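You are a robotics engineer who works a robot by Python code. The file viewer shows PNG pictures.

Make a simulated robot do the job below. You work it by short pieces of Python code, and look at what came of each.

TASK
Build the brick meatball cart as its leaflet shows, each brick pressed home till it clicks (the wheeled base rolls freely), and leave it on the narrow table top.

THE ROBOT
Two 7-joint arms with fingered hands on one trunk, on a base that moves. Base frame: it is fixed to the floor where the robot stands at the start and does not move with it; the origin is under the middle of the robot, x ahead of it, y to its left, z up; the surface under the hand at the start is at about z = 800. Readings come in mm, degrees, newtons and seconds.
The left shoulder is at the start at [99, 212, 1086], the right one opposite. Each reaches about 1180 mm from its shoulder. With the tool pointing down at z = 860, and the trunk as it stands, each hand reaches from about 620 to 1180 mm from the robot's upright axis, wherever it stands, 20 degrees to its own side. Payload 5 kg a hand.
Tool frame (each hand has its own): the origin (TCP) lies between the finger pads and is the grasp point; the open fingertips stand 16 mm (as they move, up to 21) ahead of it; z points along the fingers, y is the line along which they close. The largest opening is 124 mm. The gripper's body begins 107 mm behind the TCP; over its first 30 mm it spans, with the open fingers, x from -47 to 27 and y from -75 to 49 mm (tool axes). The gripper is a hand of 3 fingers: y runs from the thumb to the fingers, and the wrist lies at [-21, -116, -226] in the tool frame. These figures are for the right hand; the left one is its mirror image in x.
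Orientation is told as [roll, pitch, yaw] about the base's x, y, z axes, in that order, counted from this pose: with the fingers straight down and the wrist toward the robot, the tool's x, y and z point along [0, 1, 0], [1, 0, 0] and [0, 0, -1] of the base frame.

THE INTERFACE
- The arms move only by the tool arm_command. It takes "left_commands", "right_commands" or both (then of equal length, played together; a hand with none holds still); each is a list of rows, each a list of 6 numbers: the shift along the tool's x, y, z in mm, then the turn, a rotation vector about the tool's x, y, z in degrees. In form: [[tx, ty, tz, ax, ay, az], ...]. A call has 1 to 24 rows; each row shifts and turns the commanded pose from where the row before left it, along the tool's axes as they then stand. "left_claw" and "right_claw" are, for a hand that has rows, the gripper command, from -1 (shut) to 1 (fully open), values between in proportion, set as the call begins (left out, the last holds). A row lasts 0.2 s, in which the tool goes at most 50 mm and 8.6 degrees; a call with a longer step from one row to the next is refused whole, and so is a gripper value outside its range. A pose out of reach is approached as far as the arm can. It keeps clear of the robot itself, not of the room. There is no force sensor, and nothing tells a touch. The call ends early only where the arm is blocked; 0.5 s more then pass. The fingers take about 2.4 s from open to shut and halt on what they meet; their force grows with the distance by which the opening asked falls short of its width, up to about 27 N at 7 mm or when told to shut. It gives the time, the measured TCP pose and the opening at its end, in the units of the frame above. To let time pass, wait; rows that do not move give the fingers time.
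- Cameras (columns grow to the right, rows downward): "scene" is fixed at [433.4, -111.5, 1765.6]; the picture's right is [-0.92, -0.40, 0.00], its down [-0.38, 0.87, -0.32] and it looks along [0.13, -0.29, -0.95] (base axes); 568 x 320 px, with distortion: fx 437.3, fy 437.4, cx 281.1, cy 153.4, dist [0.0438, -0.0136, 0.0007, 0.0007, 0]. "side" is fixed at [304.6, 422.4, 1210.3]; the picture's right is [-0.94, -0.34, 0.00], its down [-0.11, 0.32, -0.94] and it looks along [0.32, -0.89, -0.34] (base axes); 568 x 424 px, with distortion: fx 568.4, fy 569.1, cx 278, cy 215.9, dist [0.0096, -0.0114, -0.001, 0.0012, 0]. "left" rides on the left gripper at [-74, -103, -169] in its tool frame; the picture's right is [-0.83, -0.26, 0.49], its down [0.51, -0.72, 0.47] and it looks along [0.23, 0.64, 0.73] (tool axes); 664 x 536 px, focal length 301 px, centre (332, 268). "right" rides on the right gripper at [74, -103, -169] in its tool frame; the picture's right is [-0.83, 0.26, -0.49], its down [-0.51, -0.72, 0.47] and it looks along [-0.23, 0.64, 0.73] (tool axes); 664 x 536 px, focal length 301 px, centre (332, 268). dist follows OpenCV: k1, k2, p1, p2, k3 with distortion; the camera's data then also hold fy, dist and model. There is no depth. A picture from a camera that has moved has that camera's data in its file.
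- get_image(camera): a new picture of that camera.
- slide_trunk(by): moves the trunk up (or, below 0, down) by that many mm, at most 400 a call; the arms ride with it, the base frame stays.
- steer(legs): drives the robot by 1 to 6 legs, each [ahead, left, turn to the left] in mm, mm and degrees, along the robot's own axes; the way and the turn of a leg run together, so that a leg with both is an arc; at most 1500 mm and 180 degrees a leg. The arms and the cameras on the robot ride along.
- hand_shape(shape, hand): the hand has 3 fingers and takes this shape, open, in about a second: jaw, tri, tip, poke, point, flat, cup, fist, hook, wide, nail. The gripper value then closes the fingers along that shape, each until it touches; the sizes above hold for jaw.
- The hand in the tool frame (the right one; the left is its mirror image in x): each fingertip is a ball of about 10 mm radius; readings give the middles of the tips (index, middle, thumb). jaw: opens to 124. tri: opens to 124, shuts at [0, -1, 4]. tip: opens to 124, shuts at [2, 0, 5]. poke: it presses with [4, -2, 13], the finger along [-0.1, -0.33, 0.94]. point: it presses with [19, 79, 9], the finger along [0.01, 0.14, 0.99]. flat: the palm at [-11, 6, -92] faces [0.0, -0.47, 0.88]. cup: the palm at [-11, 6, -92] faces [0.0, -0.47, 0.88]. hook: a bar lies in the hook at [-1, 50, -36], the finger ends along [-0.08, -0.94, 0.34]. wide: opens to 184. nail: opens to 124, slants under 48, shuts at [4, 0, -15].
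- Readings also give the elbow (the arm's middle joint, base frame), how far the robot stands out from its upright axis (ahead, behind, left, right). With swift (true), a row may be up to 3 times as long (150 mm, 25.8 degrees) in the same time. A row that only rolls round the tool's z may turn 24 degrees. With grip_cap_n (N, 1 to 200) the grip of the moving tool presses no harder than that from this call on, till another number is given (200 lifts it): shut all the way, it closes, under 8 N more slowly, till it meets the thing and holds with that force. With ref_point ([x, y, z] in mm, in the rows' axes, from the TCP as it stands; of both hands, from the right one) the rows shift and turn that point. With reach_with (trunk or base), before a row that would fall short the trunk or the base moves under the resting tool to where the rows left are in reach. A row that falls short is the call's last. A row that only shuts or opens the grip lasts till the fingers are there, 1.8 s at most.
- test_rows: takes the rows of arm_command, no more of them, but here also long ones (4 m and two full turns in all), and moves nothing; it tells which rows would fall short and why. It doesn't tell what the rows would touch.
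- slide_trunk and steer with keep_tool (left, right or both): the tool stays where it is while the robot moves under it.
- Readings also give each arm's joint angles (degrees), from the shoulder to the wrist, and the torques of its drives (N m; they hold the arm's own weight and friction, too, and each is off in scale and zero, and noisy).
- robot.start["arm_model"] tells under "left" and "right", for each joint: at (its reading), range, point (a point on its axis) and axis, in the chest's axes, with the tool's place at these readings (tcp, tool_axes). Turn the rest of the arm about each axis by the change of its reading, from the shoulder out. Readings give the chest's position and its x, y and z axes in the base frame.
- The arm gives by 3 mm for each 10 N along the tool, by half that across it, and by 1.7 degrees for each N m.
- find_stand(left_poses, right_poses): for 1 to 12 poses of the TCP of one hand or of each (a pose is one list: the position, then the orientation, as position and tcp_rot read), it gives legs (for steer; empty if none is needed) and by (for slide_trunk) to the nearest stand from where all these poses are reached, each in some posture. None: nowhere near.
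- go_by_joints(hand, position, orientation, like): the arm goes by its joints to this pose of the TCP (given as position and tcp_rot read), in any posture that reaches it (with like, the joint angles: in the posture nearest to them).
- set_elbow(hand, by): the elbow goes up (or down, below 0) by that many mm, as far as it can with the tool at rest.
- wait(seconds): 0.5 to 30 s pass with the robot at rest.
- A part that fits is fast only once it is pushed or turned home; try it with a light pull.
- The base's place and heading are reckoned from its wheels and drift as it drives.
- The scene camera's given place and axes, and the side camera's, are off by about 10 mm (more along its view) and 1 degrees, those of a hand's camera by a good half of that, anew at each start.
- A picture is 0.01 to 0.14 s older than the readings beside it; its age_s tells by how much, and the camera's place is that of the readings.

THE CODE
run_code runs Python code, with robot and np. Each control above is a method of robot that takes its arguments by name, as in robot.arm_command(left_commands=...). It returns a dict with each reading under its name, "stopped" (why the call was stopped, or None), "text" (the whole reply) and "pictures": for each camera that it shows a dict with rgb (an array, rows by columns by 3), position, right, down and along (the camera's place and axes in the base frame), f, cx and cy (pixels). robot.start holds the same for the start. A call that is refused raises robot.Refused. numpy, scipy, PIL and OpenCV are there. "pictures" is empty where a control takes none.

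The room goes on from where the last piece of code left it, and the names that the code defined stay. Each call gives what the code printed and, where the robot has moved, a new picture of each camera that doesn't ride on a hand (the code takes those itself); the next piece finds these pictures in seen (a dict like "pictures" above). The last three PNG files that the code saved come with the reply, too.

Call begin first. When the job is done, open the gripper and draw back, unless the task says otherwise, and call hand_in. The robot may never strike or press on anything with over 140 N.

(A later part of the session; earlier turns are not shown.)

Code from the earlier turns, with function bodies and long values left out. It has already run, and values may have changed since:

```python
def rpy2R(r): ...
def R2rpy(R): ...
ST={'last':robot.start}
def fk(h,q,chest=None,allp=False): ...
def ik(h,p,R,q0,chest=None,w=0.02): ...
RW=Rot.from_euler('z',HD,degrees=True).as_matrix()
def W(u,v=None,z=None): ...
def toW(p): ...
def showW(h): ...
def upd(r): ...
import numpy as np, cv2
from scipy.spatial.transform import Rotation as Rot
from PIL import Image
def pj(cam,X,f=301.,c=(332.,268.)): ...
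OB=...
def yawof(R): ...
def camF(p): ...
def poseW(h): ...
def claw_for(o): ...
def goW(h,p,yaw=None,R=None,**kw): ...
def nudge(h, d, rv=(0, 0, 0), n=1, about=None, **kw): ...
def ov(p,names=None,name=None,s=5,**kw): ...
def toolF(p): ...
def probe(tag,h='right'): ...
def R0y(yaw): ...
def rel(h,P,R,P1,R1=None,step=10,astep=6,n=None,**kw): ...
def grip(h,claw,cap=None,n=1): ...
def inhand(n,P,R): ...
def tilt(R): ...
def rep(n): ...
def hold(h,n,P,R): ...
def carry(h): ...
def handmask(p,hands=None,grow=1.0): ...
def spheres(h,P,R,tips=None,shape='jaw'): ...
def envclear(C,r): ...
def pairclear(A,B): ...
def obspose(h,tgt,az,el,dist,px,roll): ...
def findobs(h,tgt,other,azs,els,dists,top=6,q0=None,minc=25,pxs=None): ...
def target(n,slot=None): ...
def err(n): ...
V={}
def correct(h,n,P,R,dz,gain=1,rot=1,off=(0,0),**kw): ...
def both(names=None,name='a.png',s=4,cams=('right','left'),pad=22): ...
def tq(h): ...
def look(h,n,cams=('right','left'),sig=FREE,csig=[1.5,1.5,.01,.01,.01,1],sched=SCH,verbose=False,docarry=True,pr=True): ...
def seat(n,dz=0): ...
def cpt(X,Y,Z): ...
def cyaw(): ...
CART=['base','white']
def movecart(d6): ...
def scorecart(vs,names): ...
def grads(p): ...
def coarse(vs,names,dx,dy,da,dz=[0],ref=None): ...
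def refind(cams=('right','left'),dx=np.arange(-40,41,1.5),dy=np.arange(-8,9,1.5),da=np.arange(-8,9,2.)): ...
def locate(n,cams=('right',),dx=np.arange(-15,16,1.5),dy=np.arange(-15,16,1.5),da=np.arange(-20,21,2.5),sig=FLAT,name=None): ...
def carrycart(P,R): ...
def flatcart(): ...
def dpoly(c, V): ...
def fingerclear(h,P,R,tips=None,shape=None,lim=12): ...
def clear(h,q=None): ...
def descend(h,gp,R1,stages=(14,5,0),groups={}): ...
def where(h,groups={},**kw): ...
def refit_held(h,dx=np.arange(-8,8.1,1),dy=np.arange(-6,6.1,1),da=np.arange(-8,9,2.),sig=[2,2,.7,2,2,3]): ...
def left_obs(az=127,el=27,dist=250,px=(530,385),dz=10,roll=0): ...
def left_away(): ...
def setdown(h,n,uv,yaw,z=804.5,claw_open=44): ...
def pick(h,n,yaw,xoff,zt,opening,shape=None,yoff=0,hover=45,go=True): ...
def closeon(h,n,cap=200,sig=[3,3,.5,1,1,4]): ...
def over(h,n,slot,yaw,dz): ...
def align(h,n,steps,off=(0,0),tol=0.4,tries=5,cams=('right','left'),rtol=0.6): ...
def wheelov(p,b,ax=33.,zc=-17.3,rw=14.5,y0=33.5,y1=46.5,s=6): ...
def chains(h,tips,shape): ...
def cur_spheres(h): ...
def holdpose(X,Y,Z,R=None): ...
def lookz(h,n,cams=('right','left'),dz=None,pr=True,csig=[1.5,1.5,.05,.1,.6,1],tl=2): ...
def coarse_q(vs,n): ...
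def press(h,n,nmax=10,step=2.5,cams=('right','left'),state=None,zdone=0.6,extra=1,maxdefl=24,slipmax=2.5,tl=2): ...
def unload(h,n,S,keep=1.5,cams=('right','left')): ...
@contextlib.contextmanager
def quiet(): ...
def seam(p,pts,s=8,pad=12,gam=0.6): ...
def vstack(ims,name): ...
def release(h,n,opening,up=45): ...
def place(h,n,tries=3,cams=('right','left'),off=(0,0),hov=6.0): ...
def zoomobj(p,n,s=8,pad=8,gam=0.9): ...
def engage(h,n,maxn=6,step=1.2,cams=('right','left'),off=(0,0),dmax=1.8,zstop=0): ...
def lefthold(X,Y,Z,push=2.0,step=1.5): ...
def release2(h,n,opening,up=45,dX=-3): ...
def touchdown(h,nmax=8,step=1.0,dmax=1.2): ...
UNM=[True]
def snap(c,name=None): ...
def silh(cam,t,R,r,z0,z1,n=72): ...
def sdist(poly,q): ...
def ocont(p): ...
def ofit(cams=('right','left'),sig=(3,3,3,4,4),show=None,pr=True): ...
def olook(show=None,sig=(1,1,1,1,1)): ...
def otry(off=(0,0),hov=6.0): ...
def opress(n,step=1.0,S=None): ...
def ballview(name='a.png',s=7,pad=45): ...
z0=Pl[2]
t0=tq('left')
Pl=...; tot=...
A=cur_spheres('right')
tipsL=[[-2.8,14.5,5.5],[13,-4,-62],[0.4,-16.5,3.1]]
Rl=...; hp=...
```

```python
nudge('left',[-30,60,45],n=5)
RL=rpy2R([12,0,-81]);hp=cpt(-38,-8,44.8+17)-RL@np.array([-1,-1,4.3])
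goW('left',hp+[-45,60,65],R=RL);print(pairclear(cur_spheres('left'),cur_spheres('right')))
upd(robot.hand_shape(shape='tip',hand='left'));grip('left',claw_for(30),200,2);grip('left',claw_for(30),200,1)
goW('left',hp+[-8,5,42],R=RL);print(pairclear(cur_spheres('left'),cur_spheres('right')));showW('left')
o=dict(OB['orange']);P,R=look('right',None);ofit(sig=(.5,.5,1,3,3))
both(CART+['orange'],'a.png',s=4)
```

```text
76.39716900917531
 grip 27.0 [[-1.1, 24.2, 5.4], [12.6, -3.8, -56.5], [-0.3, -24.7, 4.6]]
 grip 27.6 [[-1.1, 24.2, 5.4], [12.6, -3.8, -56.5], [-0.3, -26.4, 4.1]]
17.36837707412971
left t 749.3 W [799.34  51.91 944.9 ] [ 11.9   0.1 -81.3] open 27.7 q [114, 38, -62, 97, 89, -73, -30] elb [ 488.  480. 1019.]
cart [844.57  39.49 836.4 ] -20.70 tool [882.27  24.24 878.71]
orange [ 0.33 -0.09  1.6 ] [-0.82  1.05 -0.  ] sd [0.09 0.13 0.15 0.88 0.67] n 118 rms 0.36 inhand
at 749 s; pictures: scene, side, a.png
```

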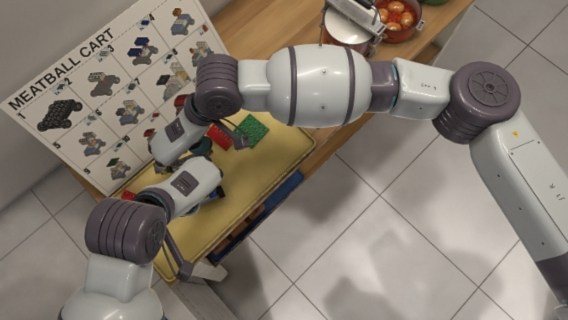

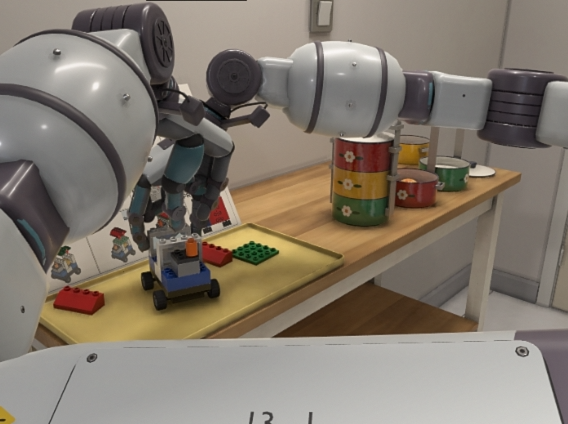

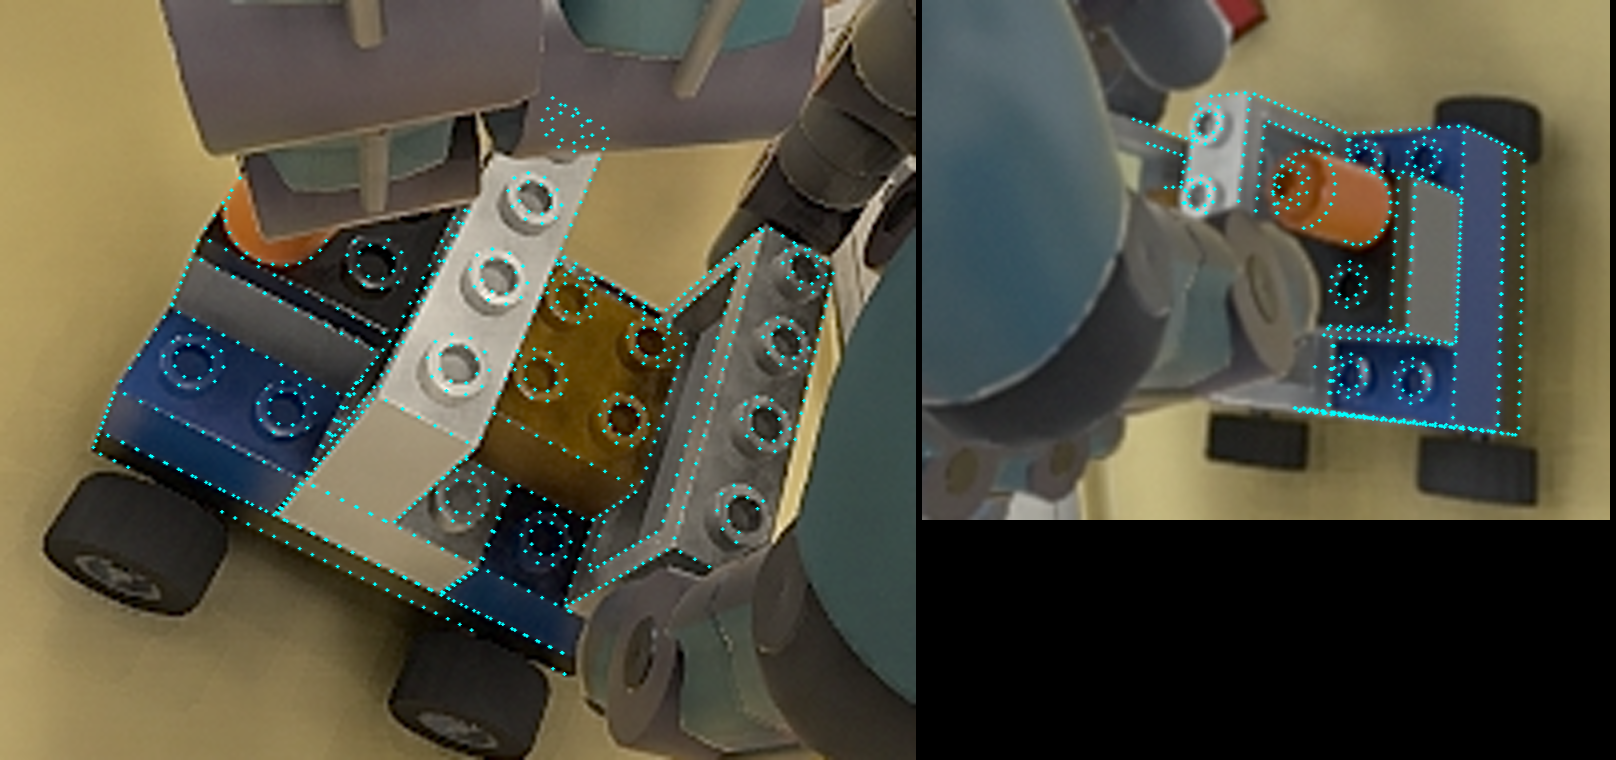

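```python
OB['orange']['R']=OB['base']['R']@Rot.from_rotvec([0,np.radians(6),0]).as_matrix()@OB['base']['R'].T@target('orange')[1]
for i in range(2):P,R=look('right','orange',docarry=False,sig=[.3,.3,1,3,3,.1])
Image.fromarray(ov(V['left'],['orange'],s=10,pad=15)).save('b.png')
def otop(): return OB['base']['R'].T@(OB['orange']['t']+OB['orange']['R']@[0,0,15.5]-OB['base']['t'])
def lpinch():
    Pl,Rl=toolF(V['left']);tp=np.array(ST['last']['left_fingertips']);return OB['base']['R'].T@(Pl+Rl@(tp[0]+tp[2])/2-OB['base']['t'])
print(otop(),lpinch())
tgt=otop()+[0,0,0.5]
for dz in (18,6,0):
    nudge('left',OB['base']['R']@(tgt+[0,0,dz]-lpinch()),n=3);P,R=look('right',None,pr=False);print(lpinch(),pairclear(cur_spheres('left'),cur_spheres('right')).round(1))
both(['orange','black','win2'],'a.png',s=6)
```

```text
orange err [ 0.17 -0.12  1.32] rot [-0.12  7.38 -0.23] sd 0.44,1.36 | cart [844.56  39.71 836.4 ] -20.63 tool [882.24  24.5  878.77]
orange err [0.04 0.   1.18] rot [ 0.51  8.25 -0.28] sd 0.43,1.31 | cart [844.52  39.71 836.4 ] -20.62 tool [882.21  24.5  878.79]
[-37.74  -8.14  61.32] [-48.    -5.3  102.65]
[-37.59  -7.68  80.49] 18.8
[-37.81  -9.53  67.78] 22.1
[-37.48  -8.44  62.53] 22.9
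at 752 s; pictures: scene, side, b.png, a.png
```

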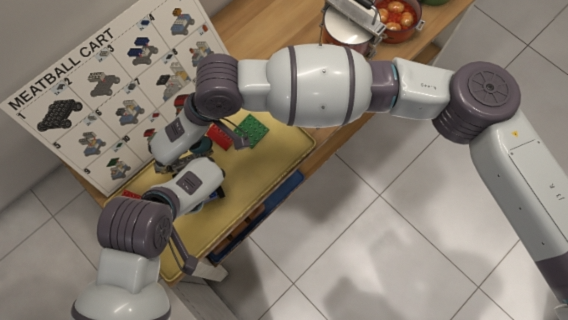

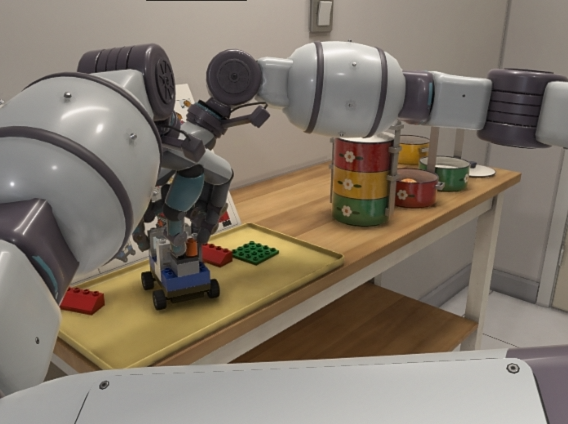

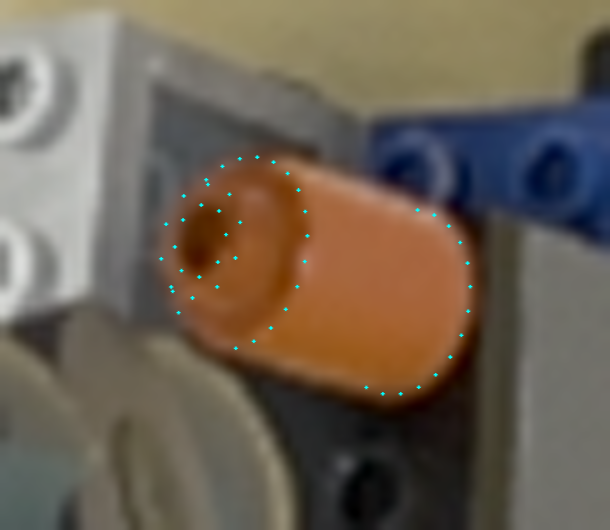

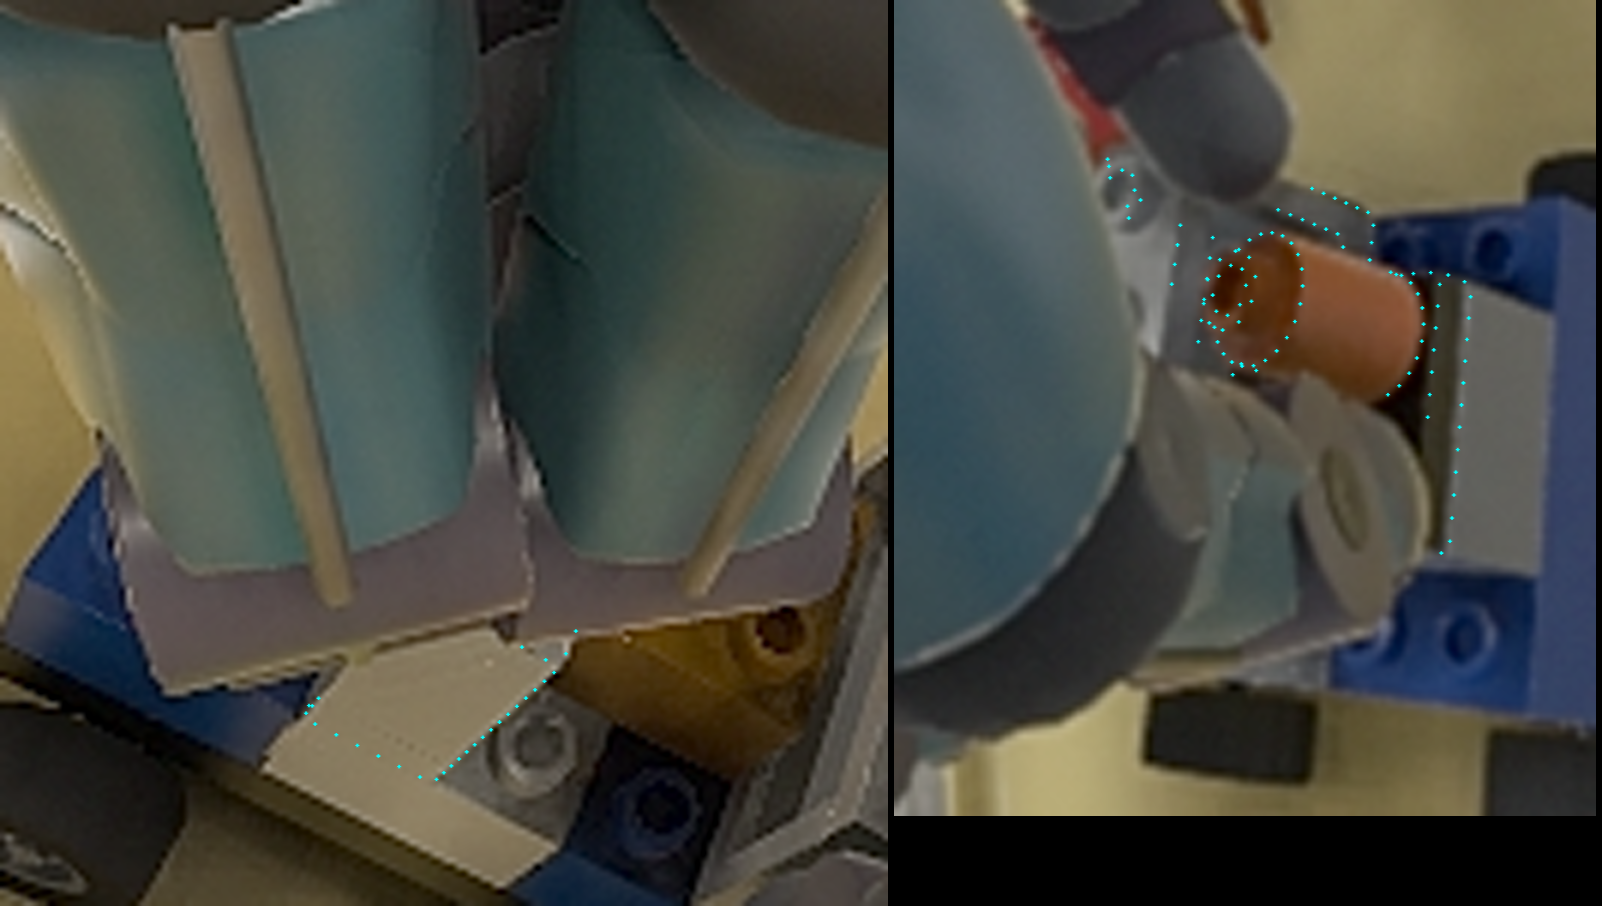

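```python
def lstat(sig=[.2,.2,1,3,3,.1]):
    P,R=look('right','orange',docarry=False,sig=sig,csig=[1.5,1.5,.1,.3,.6,1],pr=False)
    print('orange',*err('orange'),'pinch',lpinch(),'left z',toolF(V['left'])[0][2].round(2),'open',ST['last']['left_opening'],'cart',OB['base']['t'],round(yawof(OB['base']['R']),1),tilt(OB['base']['R']))
nudge('left',OB['base']['R']@(np.r_[otop()[:2],60.8]-lpinch()),n=1);lstat()
grip('left',-1,3,3);lstat()
grip('left',-1,12,2);lstat()
Image.fromarray(ov(V['left'],['orange','black'],s=8,pad=25)).save('b.png')
```

```text
orange [-0.52 -0.58  0.76] [-0.72  8.96 -0.35] pinch [-37.96  -8.53  60.38] left z 901.94 open 27.7 cart [844.57  39.52 836.43] -21.4 [-0.17  0.53]
 grip 11.3 [[-2.3, 15.0, 4.8], [13.1, -3.5, -62.1], [0.4, -17.9, 3.6]]
orange [-0.18 -0.79  0.76] [-0.45  8.97 -0.35] pinch [-38.46  -8.3   60.81] left z 901.87 open 11.3 cart [844.41  39.92 836.46] -21.5 [0.   0.43]
 grip 9.2 [[-2.8, 13.3, 4.6], [13.2, -3.8, -69.4], [0.2, -17.3, 3.9]]
orange [-0.14 -0.72  0.88] [ 0.57  9.58 -0.37] pinch [-38.96  -8.21  60.72] left z 901.93 open 9.2 cart [844.34  39.7  836.49] -21.6 [-0.08  0.44]
at 755 s; pictures: scene, side, b.png
```

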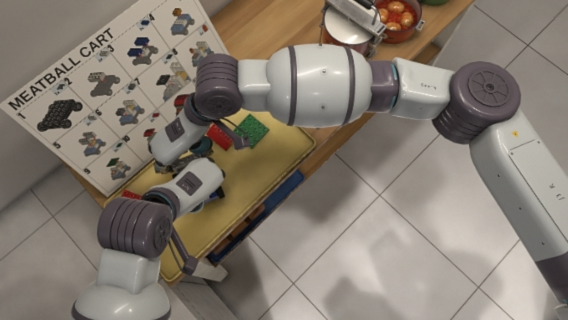

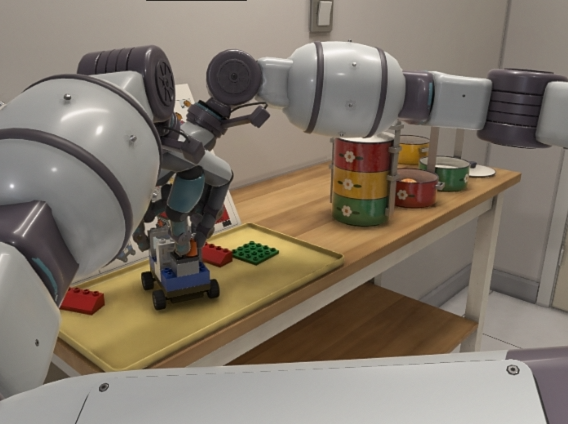

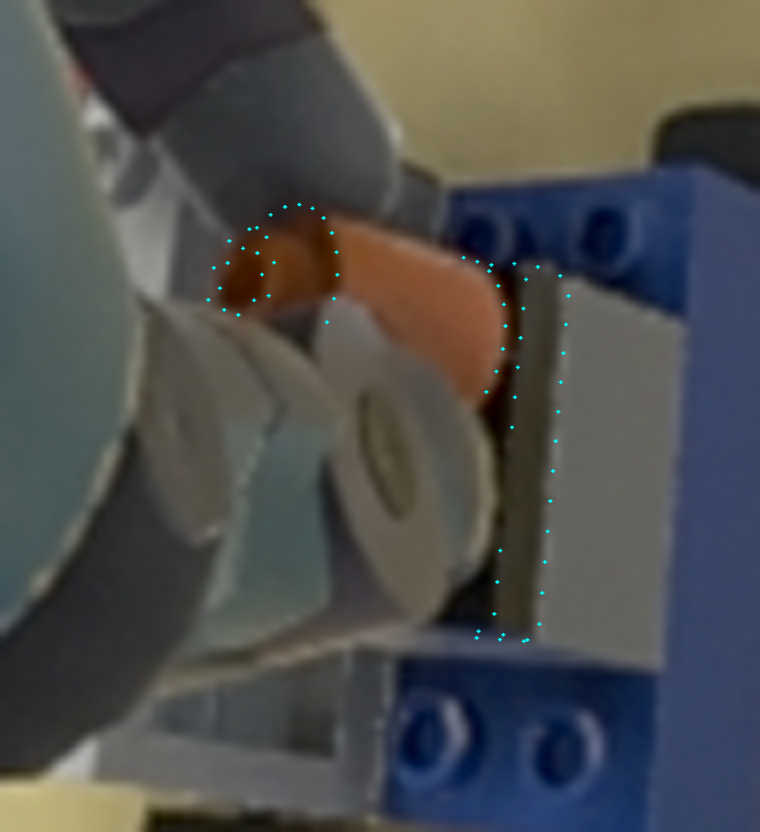

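```python
Rb=OB['base']['R']
nudge('left',[0,0,-0.5],rv=Rb@[0,-7.5,0],n=4,about=cpt(-40,-8,46))
OB['orange']['R']=Rot.from_rotvec(Rb@[0,np.radians(-6),0]).as_matrix()@OB['orange']['R'];lstat()
z0=toolF(V['left'])[0][2];tot=0;t0=tq('left')
for i in range(7):
    nudge('left',[0,0,-1.0]);tot+=1;lstat();d=tot-(z0-toolF(V['left'])[0][2]);print('    defl',round(d,1),(tq('left')-t0)[:4].round(1),ST['last']['left_fingertips'][0::2])
    if d>3.6 or np.abs(tilt(OB['base']['R'])).max()>1.5:break
Image.fromarray(ov(V['left'],['orange','black'],s=8,pad=25)).save('b.png')
```

```text
orange [ 0.14 -0.88  0.95] [ 0.76  2.82 -0.03] pinch [-40.91  -8.31  61.04] left z 902.06 open 9.1 cart [844.37  39.95 836.55] -21.8 [0.02 0.14]
orange [ 0.35 -0.82  0.99] [ 0.08  2.26 -0.02] pinch [-40.95  -8.26  60.92] left z 901.83 open 9.1 cart [844.38  39.98 836.63] -21.7 [-0.02 -0.11]
    defl 0.8 [-1.3 -0.7 -0.8 -1. ] [[-2.8, 13.3, 4.6], [-0.3, -17.3, 3.3]]
orange [ 0.42 -0.84  1.01] [ 0.91  1.92 -0.01] pinch [-41.    -8.38  60.58] left z 901.46 open 9.1 cart [844.43  39.96 836.7 ] -21.8 [-0.1  -0.24]
    defl 1.4 [-2.9 -0.3 -2.4 -0.8] [[-2.8, 13.3, 4.6], [-0.3, -17.3, 3.3]]
orange [ 0.4  -0.8   0.93] [ 1.13  1.7  -0.  ] pinch [-41.07  -8.41  60.48] left z 901.43 open 9.1 cart [844.43  39.96 836.76] -21.8 [-0.06 -0.21]
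    defl 2.4 [-2.3 -0.3 -2.  -0.8] [[-2.8, 13.3, 4.6], [-0.3, -17.3, 3.3]]
orange [ 0.48 -0.77  0.38] [1.04 0.93 0.  ] pinch [-40.52  -8.35  60.11] left z 900.75 open 9.1 cart [844.39  40.   836.8 ] -21.8 [-0.07 -0.25]
    defl 2.7 [-2.7 -0.1 -2.3 -0.8] [[-2.8, 13.3, 4.6], [1.1, -16.8, 3.1]]
orange [ 0.32 -0.75  0.33] [ 0.35  1.45 -0.01] pinch [-40.41  -8.3   59.9 ] left z 900.47 open 9.1 cart [844.66  39.89 836.84] -21.7 [-0.16 -0.4 ]
    defl 3.4 [-5.  -1.3 -4.1 -1. ] [[-2.8, 13.3, 4.6], [1.1, -16.8, 3.1]]
orange [ 0.42 -0.74  0.21] [-0.33  1.01 -0.  ] pinch [-40.57  -8.44  58.72] left z 899.97 open 10.3 cart [844.59  39.95 836.88] -21.7 [-0.18 -0.39]
    defl 3.9 [-4.9 -2.7 -3.9 -1.2] [[-2.8, 13.3, 4.6], [-0.5, -17.3, 3.9]]
at 759 s; pictures: scene, side, b.png
```

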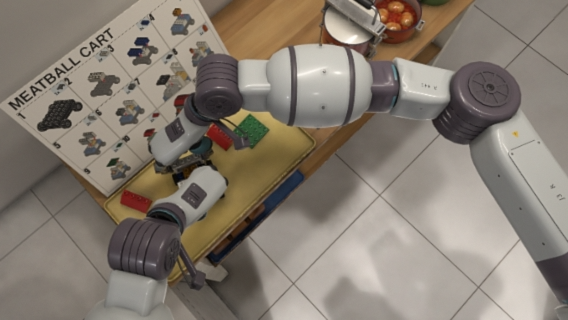

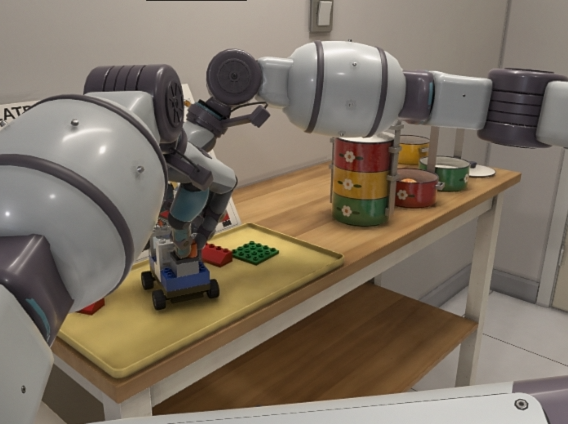

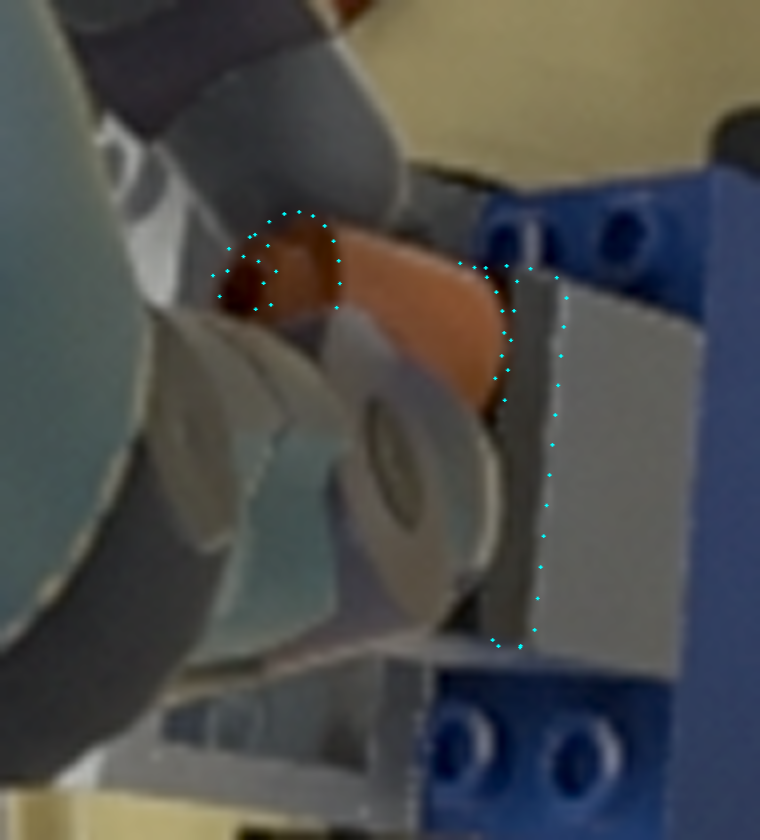

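```python
for i in range(1):
    nudge('left',[0,0,-1.2]);tot+=1.2;lstat();d=tot-(z0-toolF(V['left'])[0][2]);print('    defl',round(d,1),(tq('left')-t0)[:4].round(1),ST['last']['left_fingertips'][0::2])
nudge('left',[0,0,d+0.3],n=4);lstat()
grip('left',claw_for(30),200,2)
nudge('left',OB['base']['R']@[-8,0,40],n=4);nudge('left',[-40,70,25],n=4);print(pairclear(cur_spheres('left'),cur_spheres('right')))
goW('left',[790,200,985],R=rpy2R([-15,-25,-35]));upd(robot.hand_shape(shape='jaw',hand='left'));grip('left',-0.9,200,3)
left_obs(az=135,el=20,dist=245,dz=42);print(pairclear(cur_spheres('left'),cur_spheres('right')))
flatcart();seat('orange',0.3)
for i in range(2):P,R=look('right','orange',docarry=False,sig=[.3,.3,1,3,3,.1])
ofit(show='b.png',sig=(.3,.3,1,3,3))
both(['orange','black','grey','base'],'a.png',s=5,pad=12)
```

```text
orange [ 0.69 -0.58 -0.31] [-1.59  0.41  0.01] pinch [-41.09  -8.04  58.54] left z 899.72 open 10.9 cart [844.41  39.99 836.93] -21.6 [-0.18 -0.56]
    defl 4.9 [-6.3 -1.  -5.  -0.8] [[-2.8, 13.3, 4.6], [-0.5, -17.3, 3.9]]
orange [ 0.38 -0.55 -0.55] [-2.13  1.    0.01] pinch [-40.71  -7.94  58.98] left z 900.41 open 10.9 cart [844.42  39.96 836.91] -21.7 [-0.04 -0.2 ]
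 grip 29.9 [[-1.9, 24.9, 5.0], [13.3, -3.6, -57.1], [-0.2, -26.3, 4.7]]
97.35765326917732
 grip 4.7 [[-8.6, 11.9, 5.2], [15.1, 12.7, 4.7], [-0.7, -13.3, 4.2]]
left t 772.2 W [882.49 162.48 931.2 ] [-40.5 -49.3   4.4] open 4.7 q [69, 43, -28, 107, 32, -20, 47] elb [320. 526. 798.]
58.516009805489546
orange err [-0.07  0.24 -0.21] rot [ 0.55 -0.52 -0.  ] sd 0.23,0.75 | cart [844.45  39.91 836.3 ] -21.38 tool [881.94  24.07 879.28]
orange err [ 0.05  0.25 -0.28] rot [ 0.63 -0.74 -0.  ] sd 0.25,0.78 | cart [844.32  39.98 836.31] -21.38 tool [881.82  24.15 879.25]
orange [-0.15  0.13  0.19] [ 0.05  0.24 -0.  ] sd [0.07 0.08 0.05 0.43 0.33] n 179 rms 0.38 inhand
at 772 s; pictures: scene, side, b.png, a.png
```

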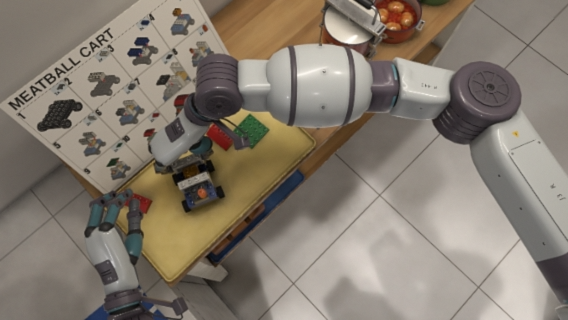

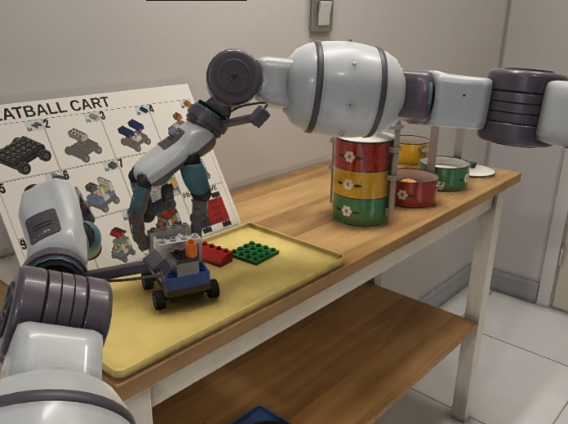

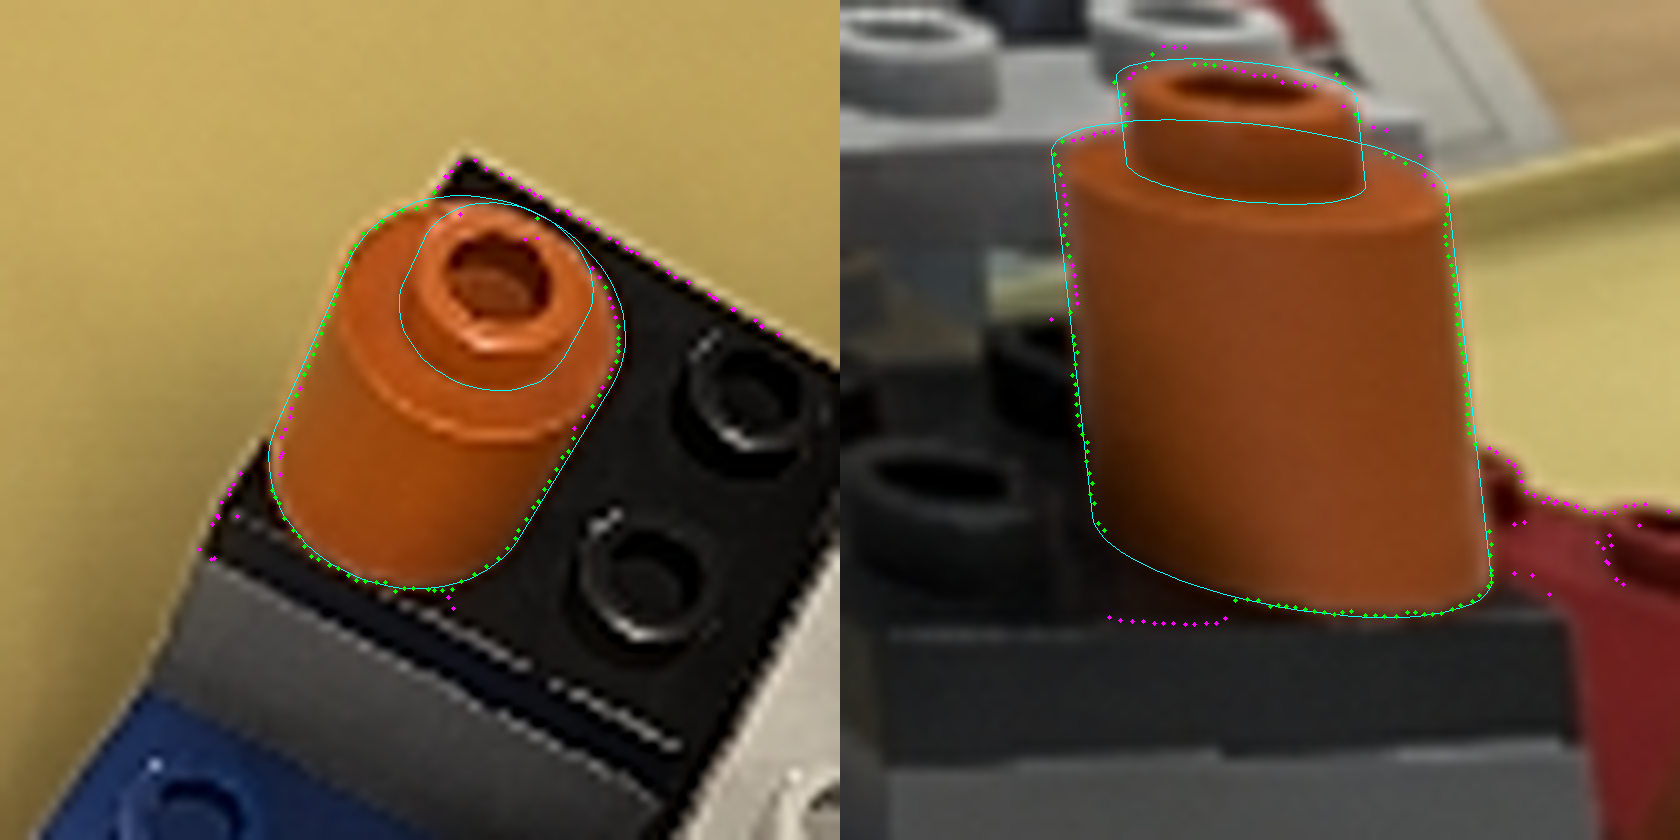

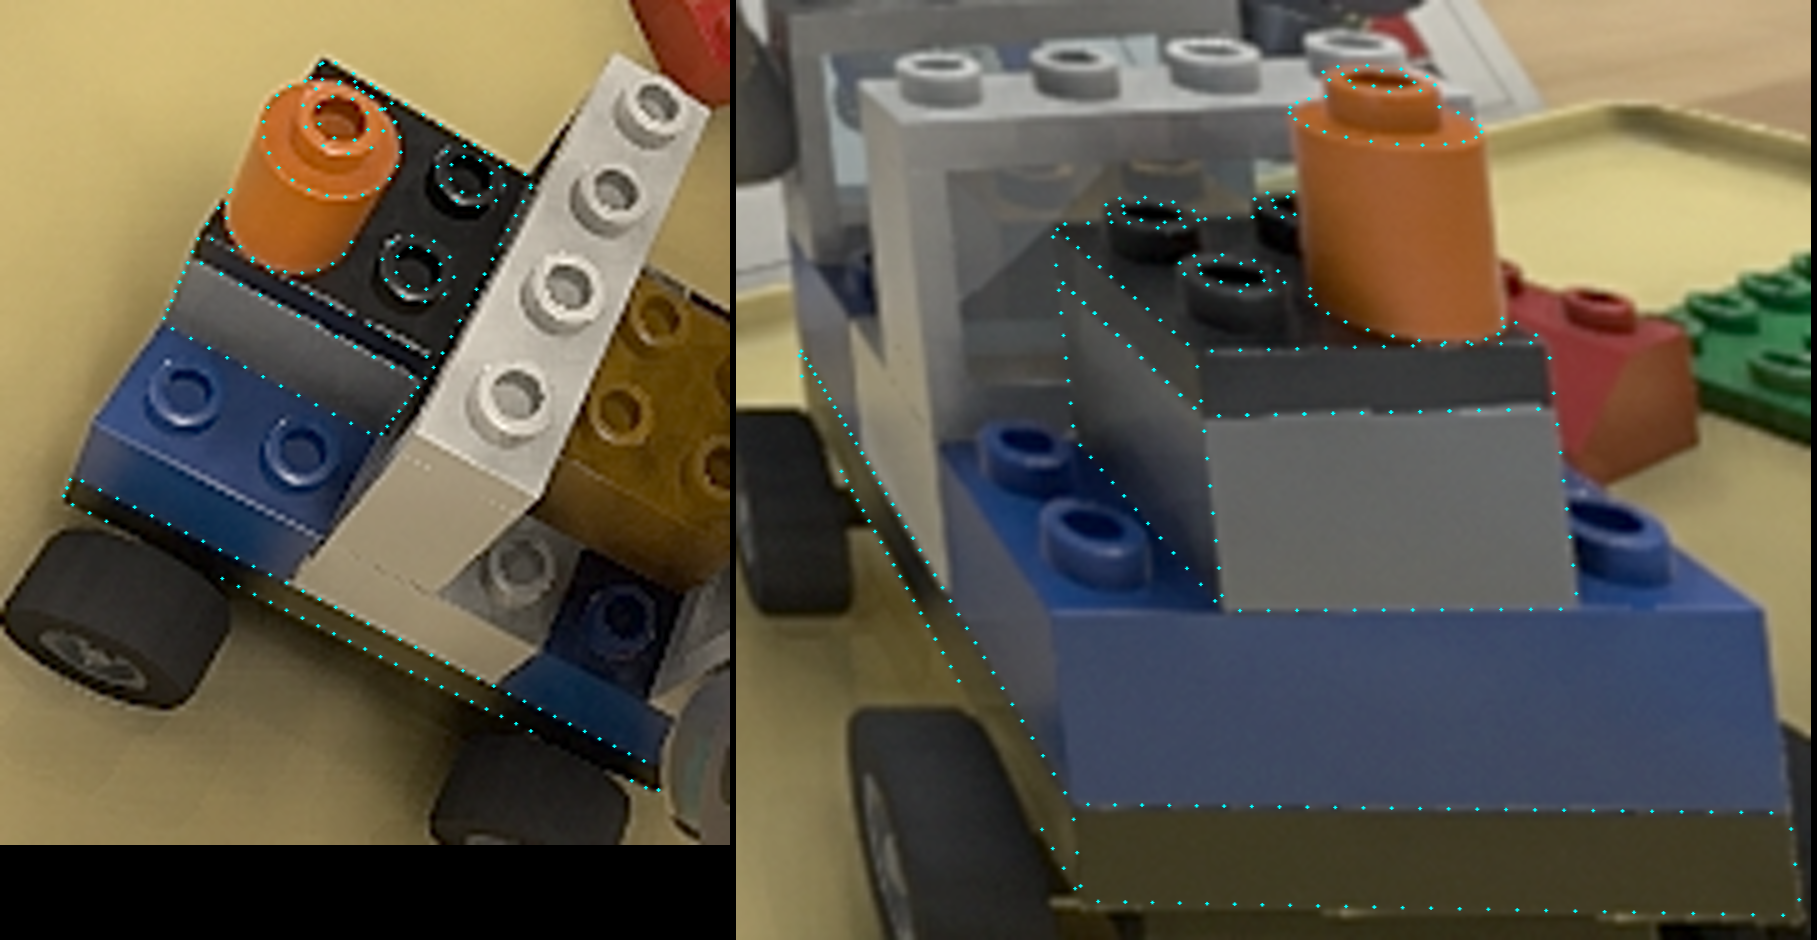

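```python
seat('orange');CART.append('orange');UNM[0]=False
grip('right',claw_for(84),200,2);nudge('right',[0,0,60],n=5)
P,R=look('right',None);flatcart()
goW('right',cpt(-20,0,100),cyaw()-12)
def sidepic(s=4):
    p=snap('left');P,R=poseW('right');cam=camF(p)
    # rectify onto the tool's y-z plane
    ys=np.arange(75,-75,-1/s/1.5);zs=np.arange(-50,25,1/s/1.5);Y,Z=np.meshgrid(ys,zs)
    X=P+np.stack([np.full(Y.size,2.),Y.ravel(),Z.ravel()],1)@R.T;uv=pj(cam,X).astype('f4')
    im=cv2.remap(p['rgb'],uv[:,0].reshape(Y.shape),uv[:,1].reshape(Y.shape),cv2.INTER_CUBIC);im=(255*(im/255.)**.7).astype('u1')
    for t in ST['last']['right_fingertips'][0::2]:cv2.circle(im,(int((75-t[1])*s*1.5),int((t[2]+50)*s*1.5)),3,(255,0,255),-1)
    for y in(-32,32):cv2.line(im,(int((75-y)*s*1.5),0),(int((75-y)*s*1.5),im.shape[0]),(0,255,0),1)
    return im
left_obs(az=146,el=5,dist=235,dz=100,px=(520,370))
upd(robot.hand_shape(shape='nail',hand='right'));ims=[]
for o in (68,58,50):
    grip('right',claw_for(o),200,2);grip('right',claw_for(o),200,1);ims.append(sidepic())
upd(robot.hand_shape(shape='tip',hand='right'));grip('right',claw_for(62),200,2);grip('right',claw_for(62),200,1);ims.append(sidepic())
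Image.fromarray(np.vstack([np.hstack(ims[:2]),np.hstack(ims[2:])])).save('a.png')
```

```text
grip 84.5 [[0.3, 50.9, 5.4], [-12.8, -3.8, -56.6], [-1.1, -53.0, 3.7]]
cart [844.56  39.79 836.31] -21.55 tool [881.75  24.13 938.3 ]
STOPPED: stopped in row 3 (left hand): the arm was blocked; the commanded pose is now the measured one
NOTE stopped in row 3 (left hand) : the arm was blocked; the commanded pose is now the measured one
left t 777.5 W [863.52 166.32 961.2 ] [-53.7 -54.9  22.4] open 4.7 q [59, 30, -15, 113, 15, -22, 50] elb [287. 444. 713.]
 grip 69.1 [[0.0, 42.5, 2.3], [-12.8, -3.8, -56.6], [-1.8, -44.2, 1.8]]
 grip 69.1 [[0.0, 42.5, 2.3], [-12.8, -3.8, -56.6], [-1.8, -44.2, 1.8]]
 grip 58.3 [[1.5, 36.3, -6.9], [-13.7, -3.3, -57.5], [2.8, -38.1, -7.4]]
 grip 58.1 [[0.6, 38.2, -7.3], [-11.9, -4.1, -58.1], [2.5, -39.5, -8.6]]
 grip 49.5 [[2.9, 34.0, -12.4], [-13.5, -5.1, -57.5], [3.0, -34.4, -15.4]]
 grip 49.5 [[3.1, 35.0, -13.0], [-13.5, -5.1, -57.5], [3.0, -34.4, -15.4]]
 grip 60.9 [[0.4, 39.7, 5.2], [-13.5, -5.1, -57.5], [0.4, -41.7, 2.4]]
 grip 60.7 [[0.4, 39.7, 5.2], [-13.5, -5.1, -57.5], [0.4, -41.7, 2.4]]
at 787 s; pictures: scene, side, a.png
```

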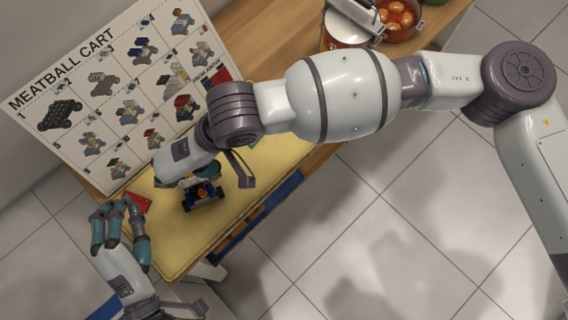

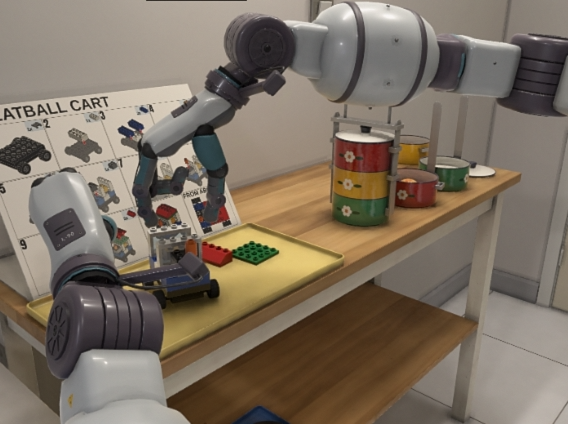

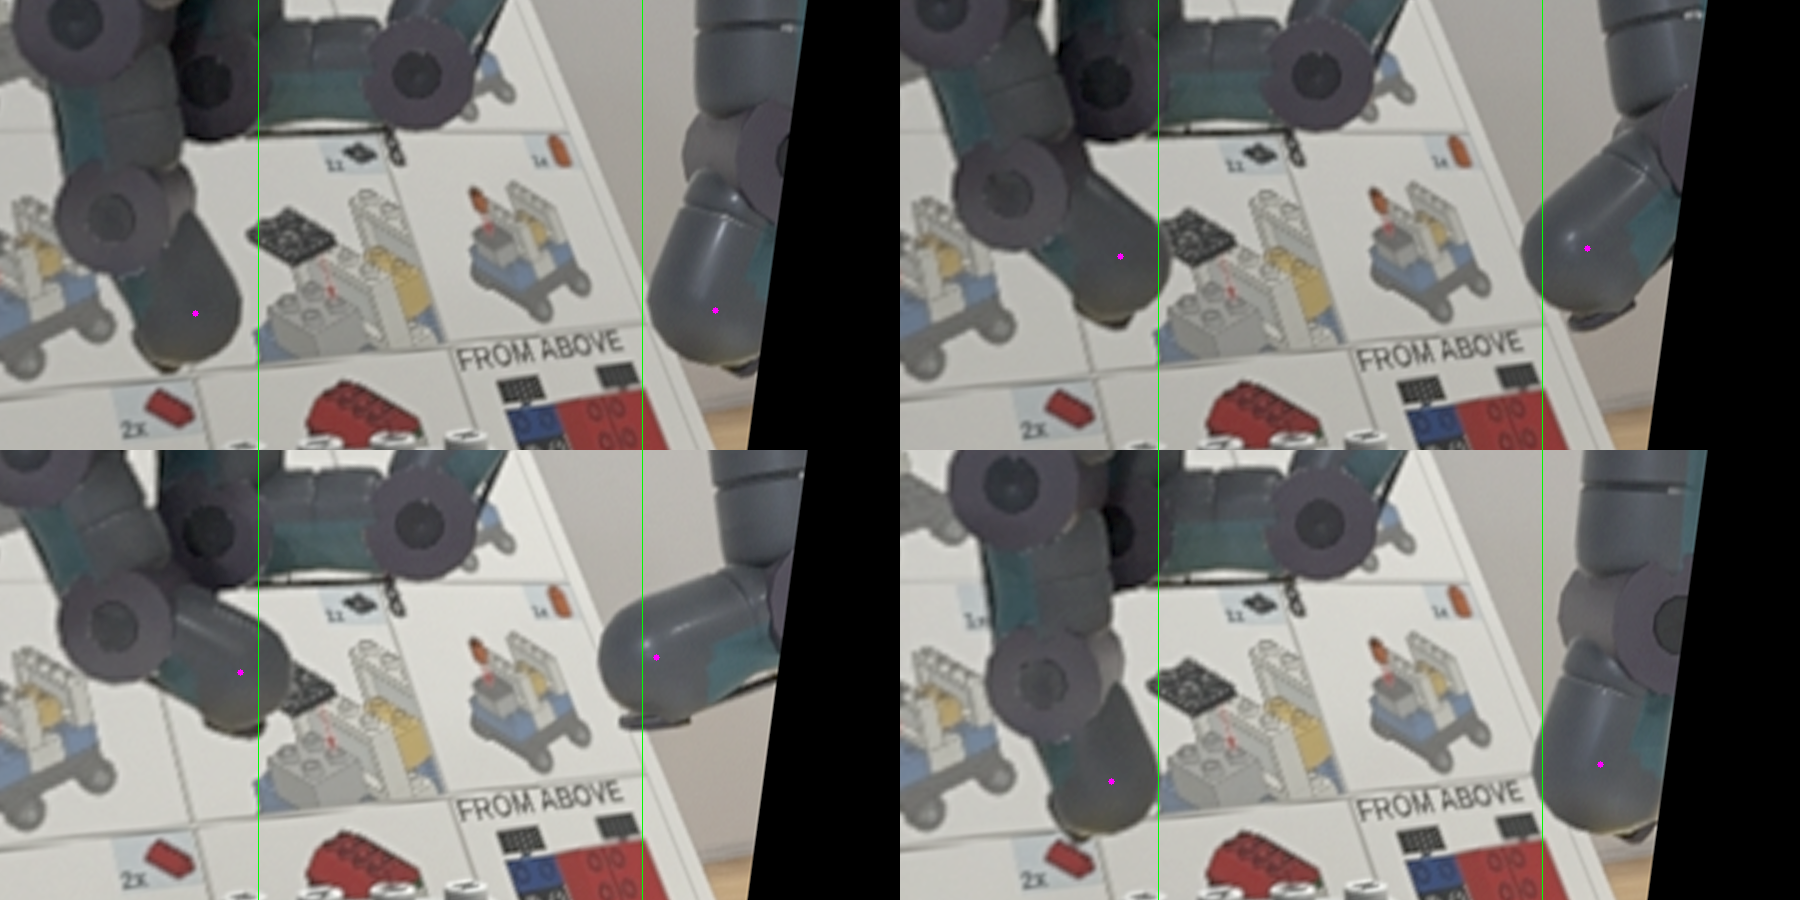

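```python
print(tq('left'));q=ST['last']['left_joint angles'];p,R_,PP=fk('left',q,allp=True);print(toW(PP).round())
print([ (j['range']) for j in robot.start['arm_model']['left']['joints']] if 'joints' in robot.start['arm_model']['left'] else robot.start['arm_model']['left'].keys())
Image.fromarray(seen['scene']['rgb']).resize((1420,800),Image.LANCZOS).save('a.png')
print({k:v for k,v in ST['last'].items() if k not in('pictures','text')}.keys())
print(ST['last']['text'][:1500])
```

```text
[27.81  9.63  6.92 11.03  0.07  1.29  0.03]
[[  97.  128. 1087.]
 [  96.  212. 1087.]
 [ 144.  284.  972.]
 [ 290.  446.  715.]
 [ 418.  403.  770.]
 [ 640.  284.  934.]
 [ 691.  266.  946.]]
dict_keys(['at', 'range', 'point', 'axis', 'slides', 'tcp', 'tool_axes'])
dict_keys(['stopped', 't', 'left_position', 'left_tcp_rot', 'left_opening', 'left_shape', 'left_fingertips', 'left_joint angles', 'left_joint torques', 'left_elbow', 'right_position', 'right_tcp_rot', 'right_opening', 'right_shape', 'right_fingertips', 'right_joint angles', 'right_joint torques', 'right_elbow', "right joints allow a turn about the tool's z of", 'trunk travel left (down, up)', 'robot x, y, heading', 'stands out', 'chest position', 'chest axes'])
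t: 787.1
left_position: [760.7, -143.6, 962.6]
left_tcp_rot: [-53.8, -55.0, -0.2]
left_opening: 4.7
left_shape: jaw
left_fingertips: [[-8.6, 11.9, 5.2], [15.1, 12.7, 4.7], [-0.7, -13.3, 4.2]]
left_joint angles: [59.0, 30.3, -14.8, 112.9, 15.3, -22.1, 50.2]
left_joint torques: [27.81, 9.63, 6.92, 11.03, 0.07, 1.29, 0.03]
left_elbow: [340.7, 335.6, 715.8]
right_position: [681.5, -241.8, 934.9]
right_tcp_rot: [0.0, 0.0, 33.4]
right_opening: 60.7
right_shape: tip
right_fingertips: [[0.4, 39.7, 5.2], [-13.5, -5.1, -57.5], [0.4, -41.7, 2.4]]
right_joint angles: [129.6, 30.5, -86.0, 89.6, 90.6, -58.8, 3.8]
right_joint torques: [63.95, -0.87, 13.19, -0.92, 0.14, 1.18, -0.02]
right_elbow: [224.6, -553.8, 1114.6]
right joints allow a turn about the tool's z of: [190.0, -150.0]
trunk travel left (down, up): [-275.0, 288.0]
robot x, y, heading: [-98.4, 37.2, -22.8]
stands out: [901.0, 298.0, 534.0, 506.0]
chest position: [-24.1, 5.7, 1098.4]
chest axes: [[0.7454, -0.3109, -0.5897], [0.3851, 0.9229, 0.0003], [0.5441, -0.2273, 0.8076]]
at 787 s; pictures: a.png
```

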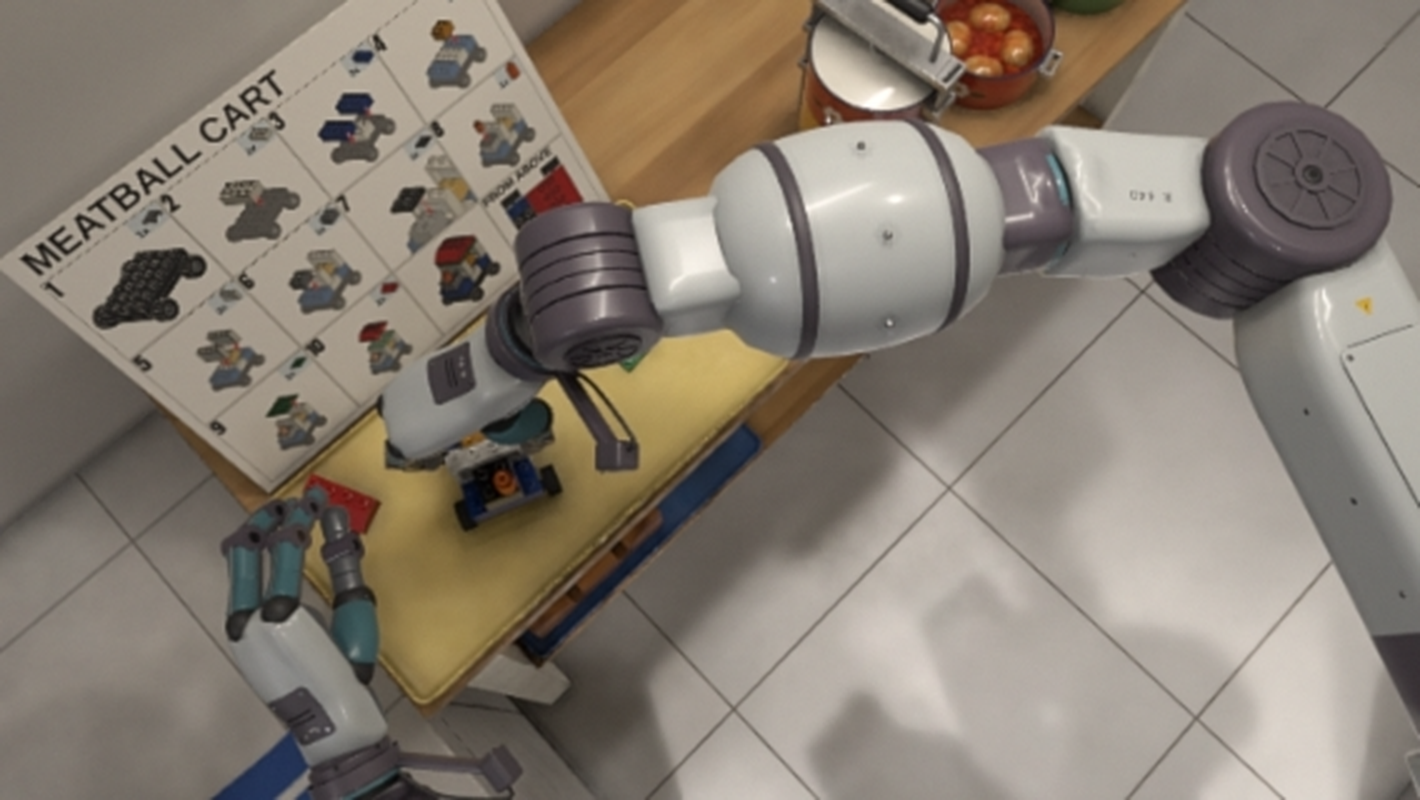

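```python
nudge('left',[0,0,70],n=5);print(tq('left'))
upd(robot.set_elbow(hand='left',by=150));showW('left');print(tq('left'))
goW('left',[820,330,1060],R=rpy2R([-25,-35,-15]));showW('left')
goW('left',[720,470,1090],R=rpy2R([0,0,-20]));showW('left')
p=snap('left');Image.fromarray(p['rgb']).resize((1328,1072),Image.LANCZOS).save('a.png');V['lobs']=p
```

```text
[60.93 12.69 12.22 11.75  0.03  1.38 -0.05]
STOPPED: stopped (left hand): the arm was blocked; the commanded pose is now the measured one
NOTE left hand out of reach, approached as far as the arm can : row 1
NOTE stopped (left hand) : the arm was blocked; the commanded pose is now the measured one
left t 790.1 W [ 852.67  164.26 1028.8 ] [-54.  -54.3  22.6] open 4.7 q [64, 32, -14, 117, 18, -30, 52] elb [317. 457. 740.]
[34.03 14.19  8.7   9.78  0.    1.46 -0.03]
left t 792.3 W [ 819.79  332.03 1058.1 ] [-24.7 -35.  -15.1] open 4.7 q [88, 68, -34, 104, 94, -38, 8] elb [268. 649. 990.]
left t 794.3 W [ 721.24  469.69 1089.5 ] [ -0.3   0.  -20. ] open 4.7 q [110, 70, -40, 99, 86, -88, 5] elb [ 277.  655. 1065.]
at 794 s; pictures: scene, side, a.png
```

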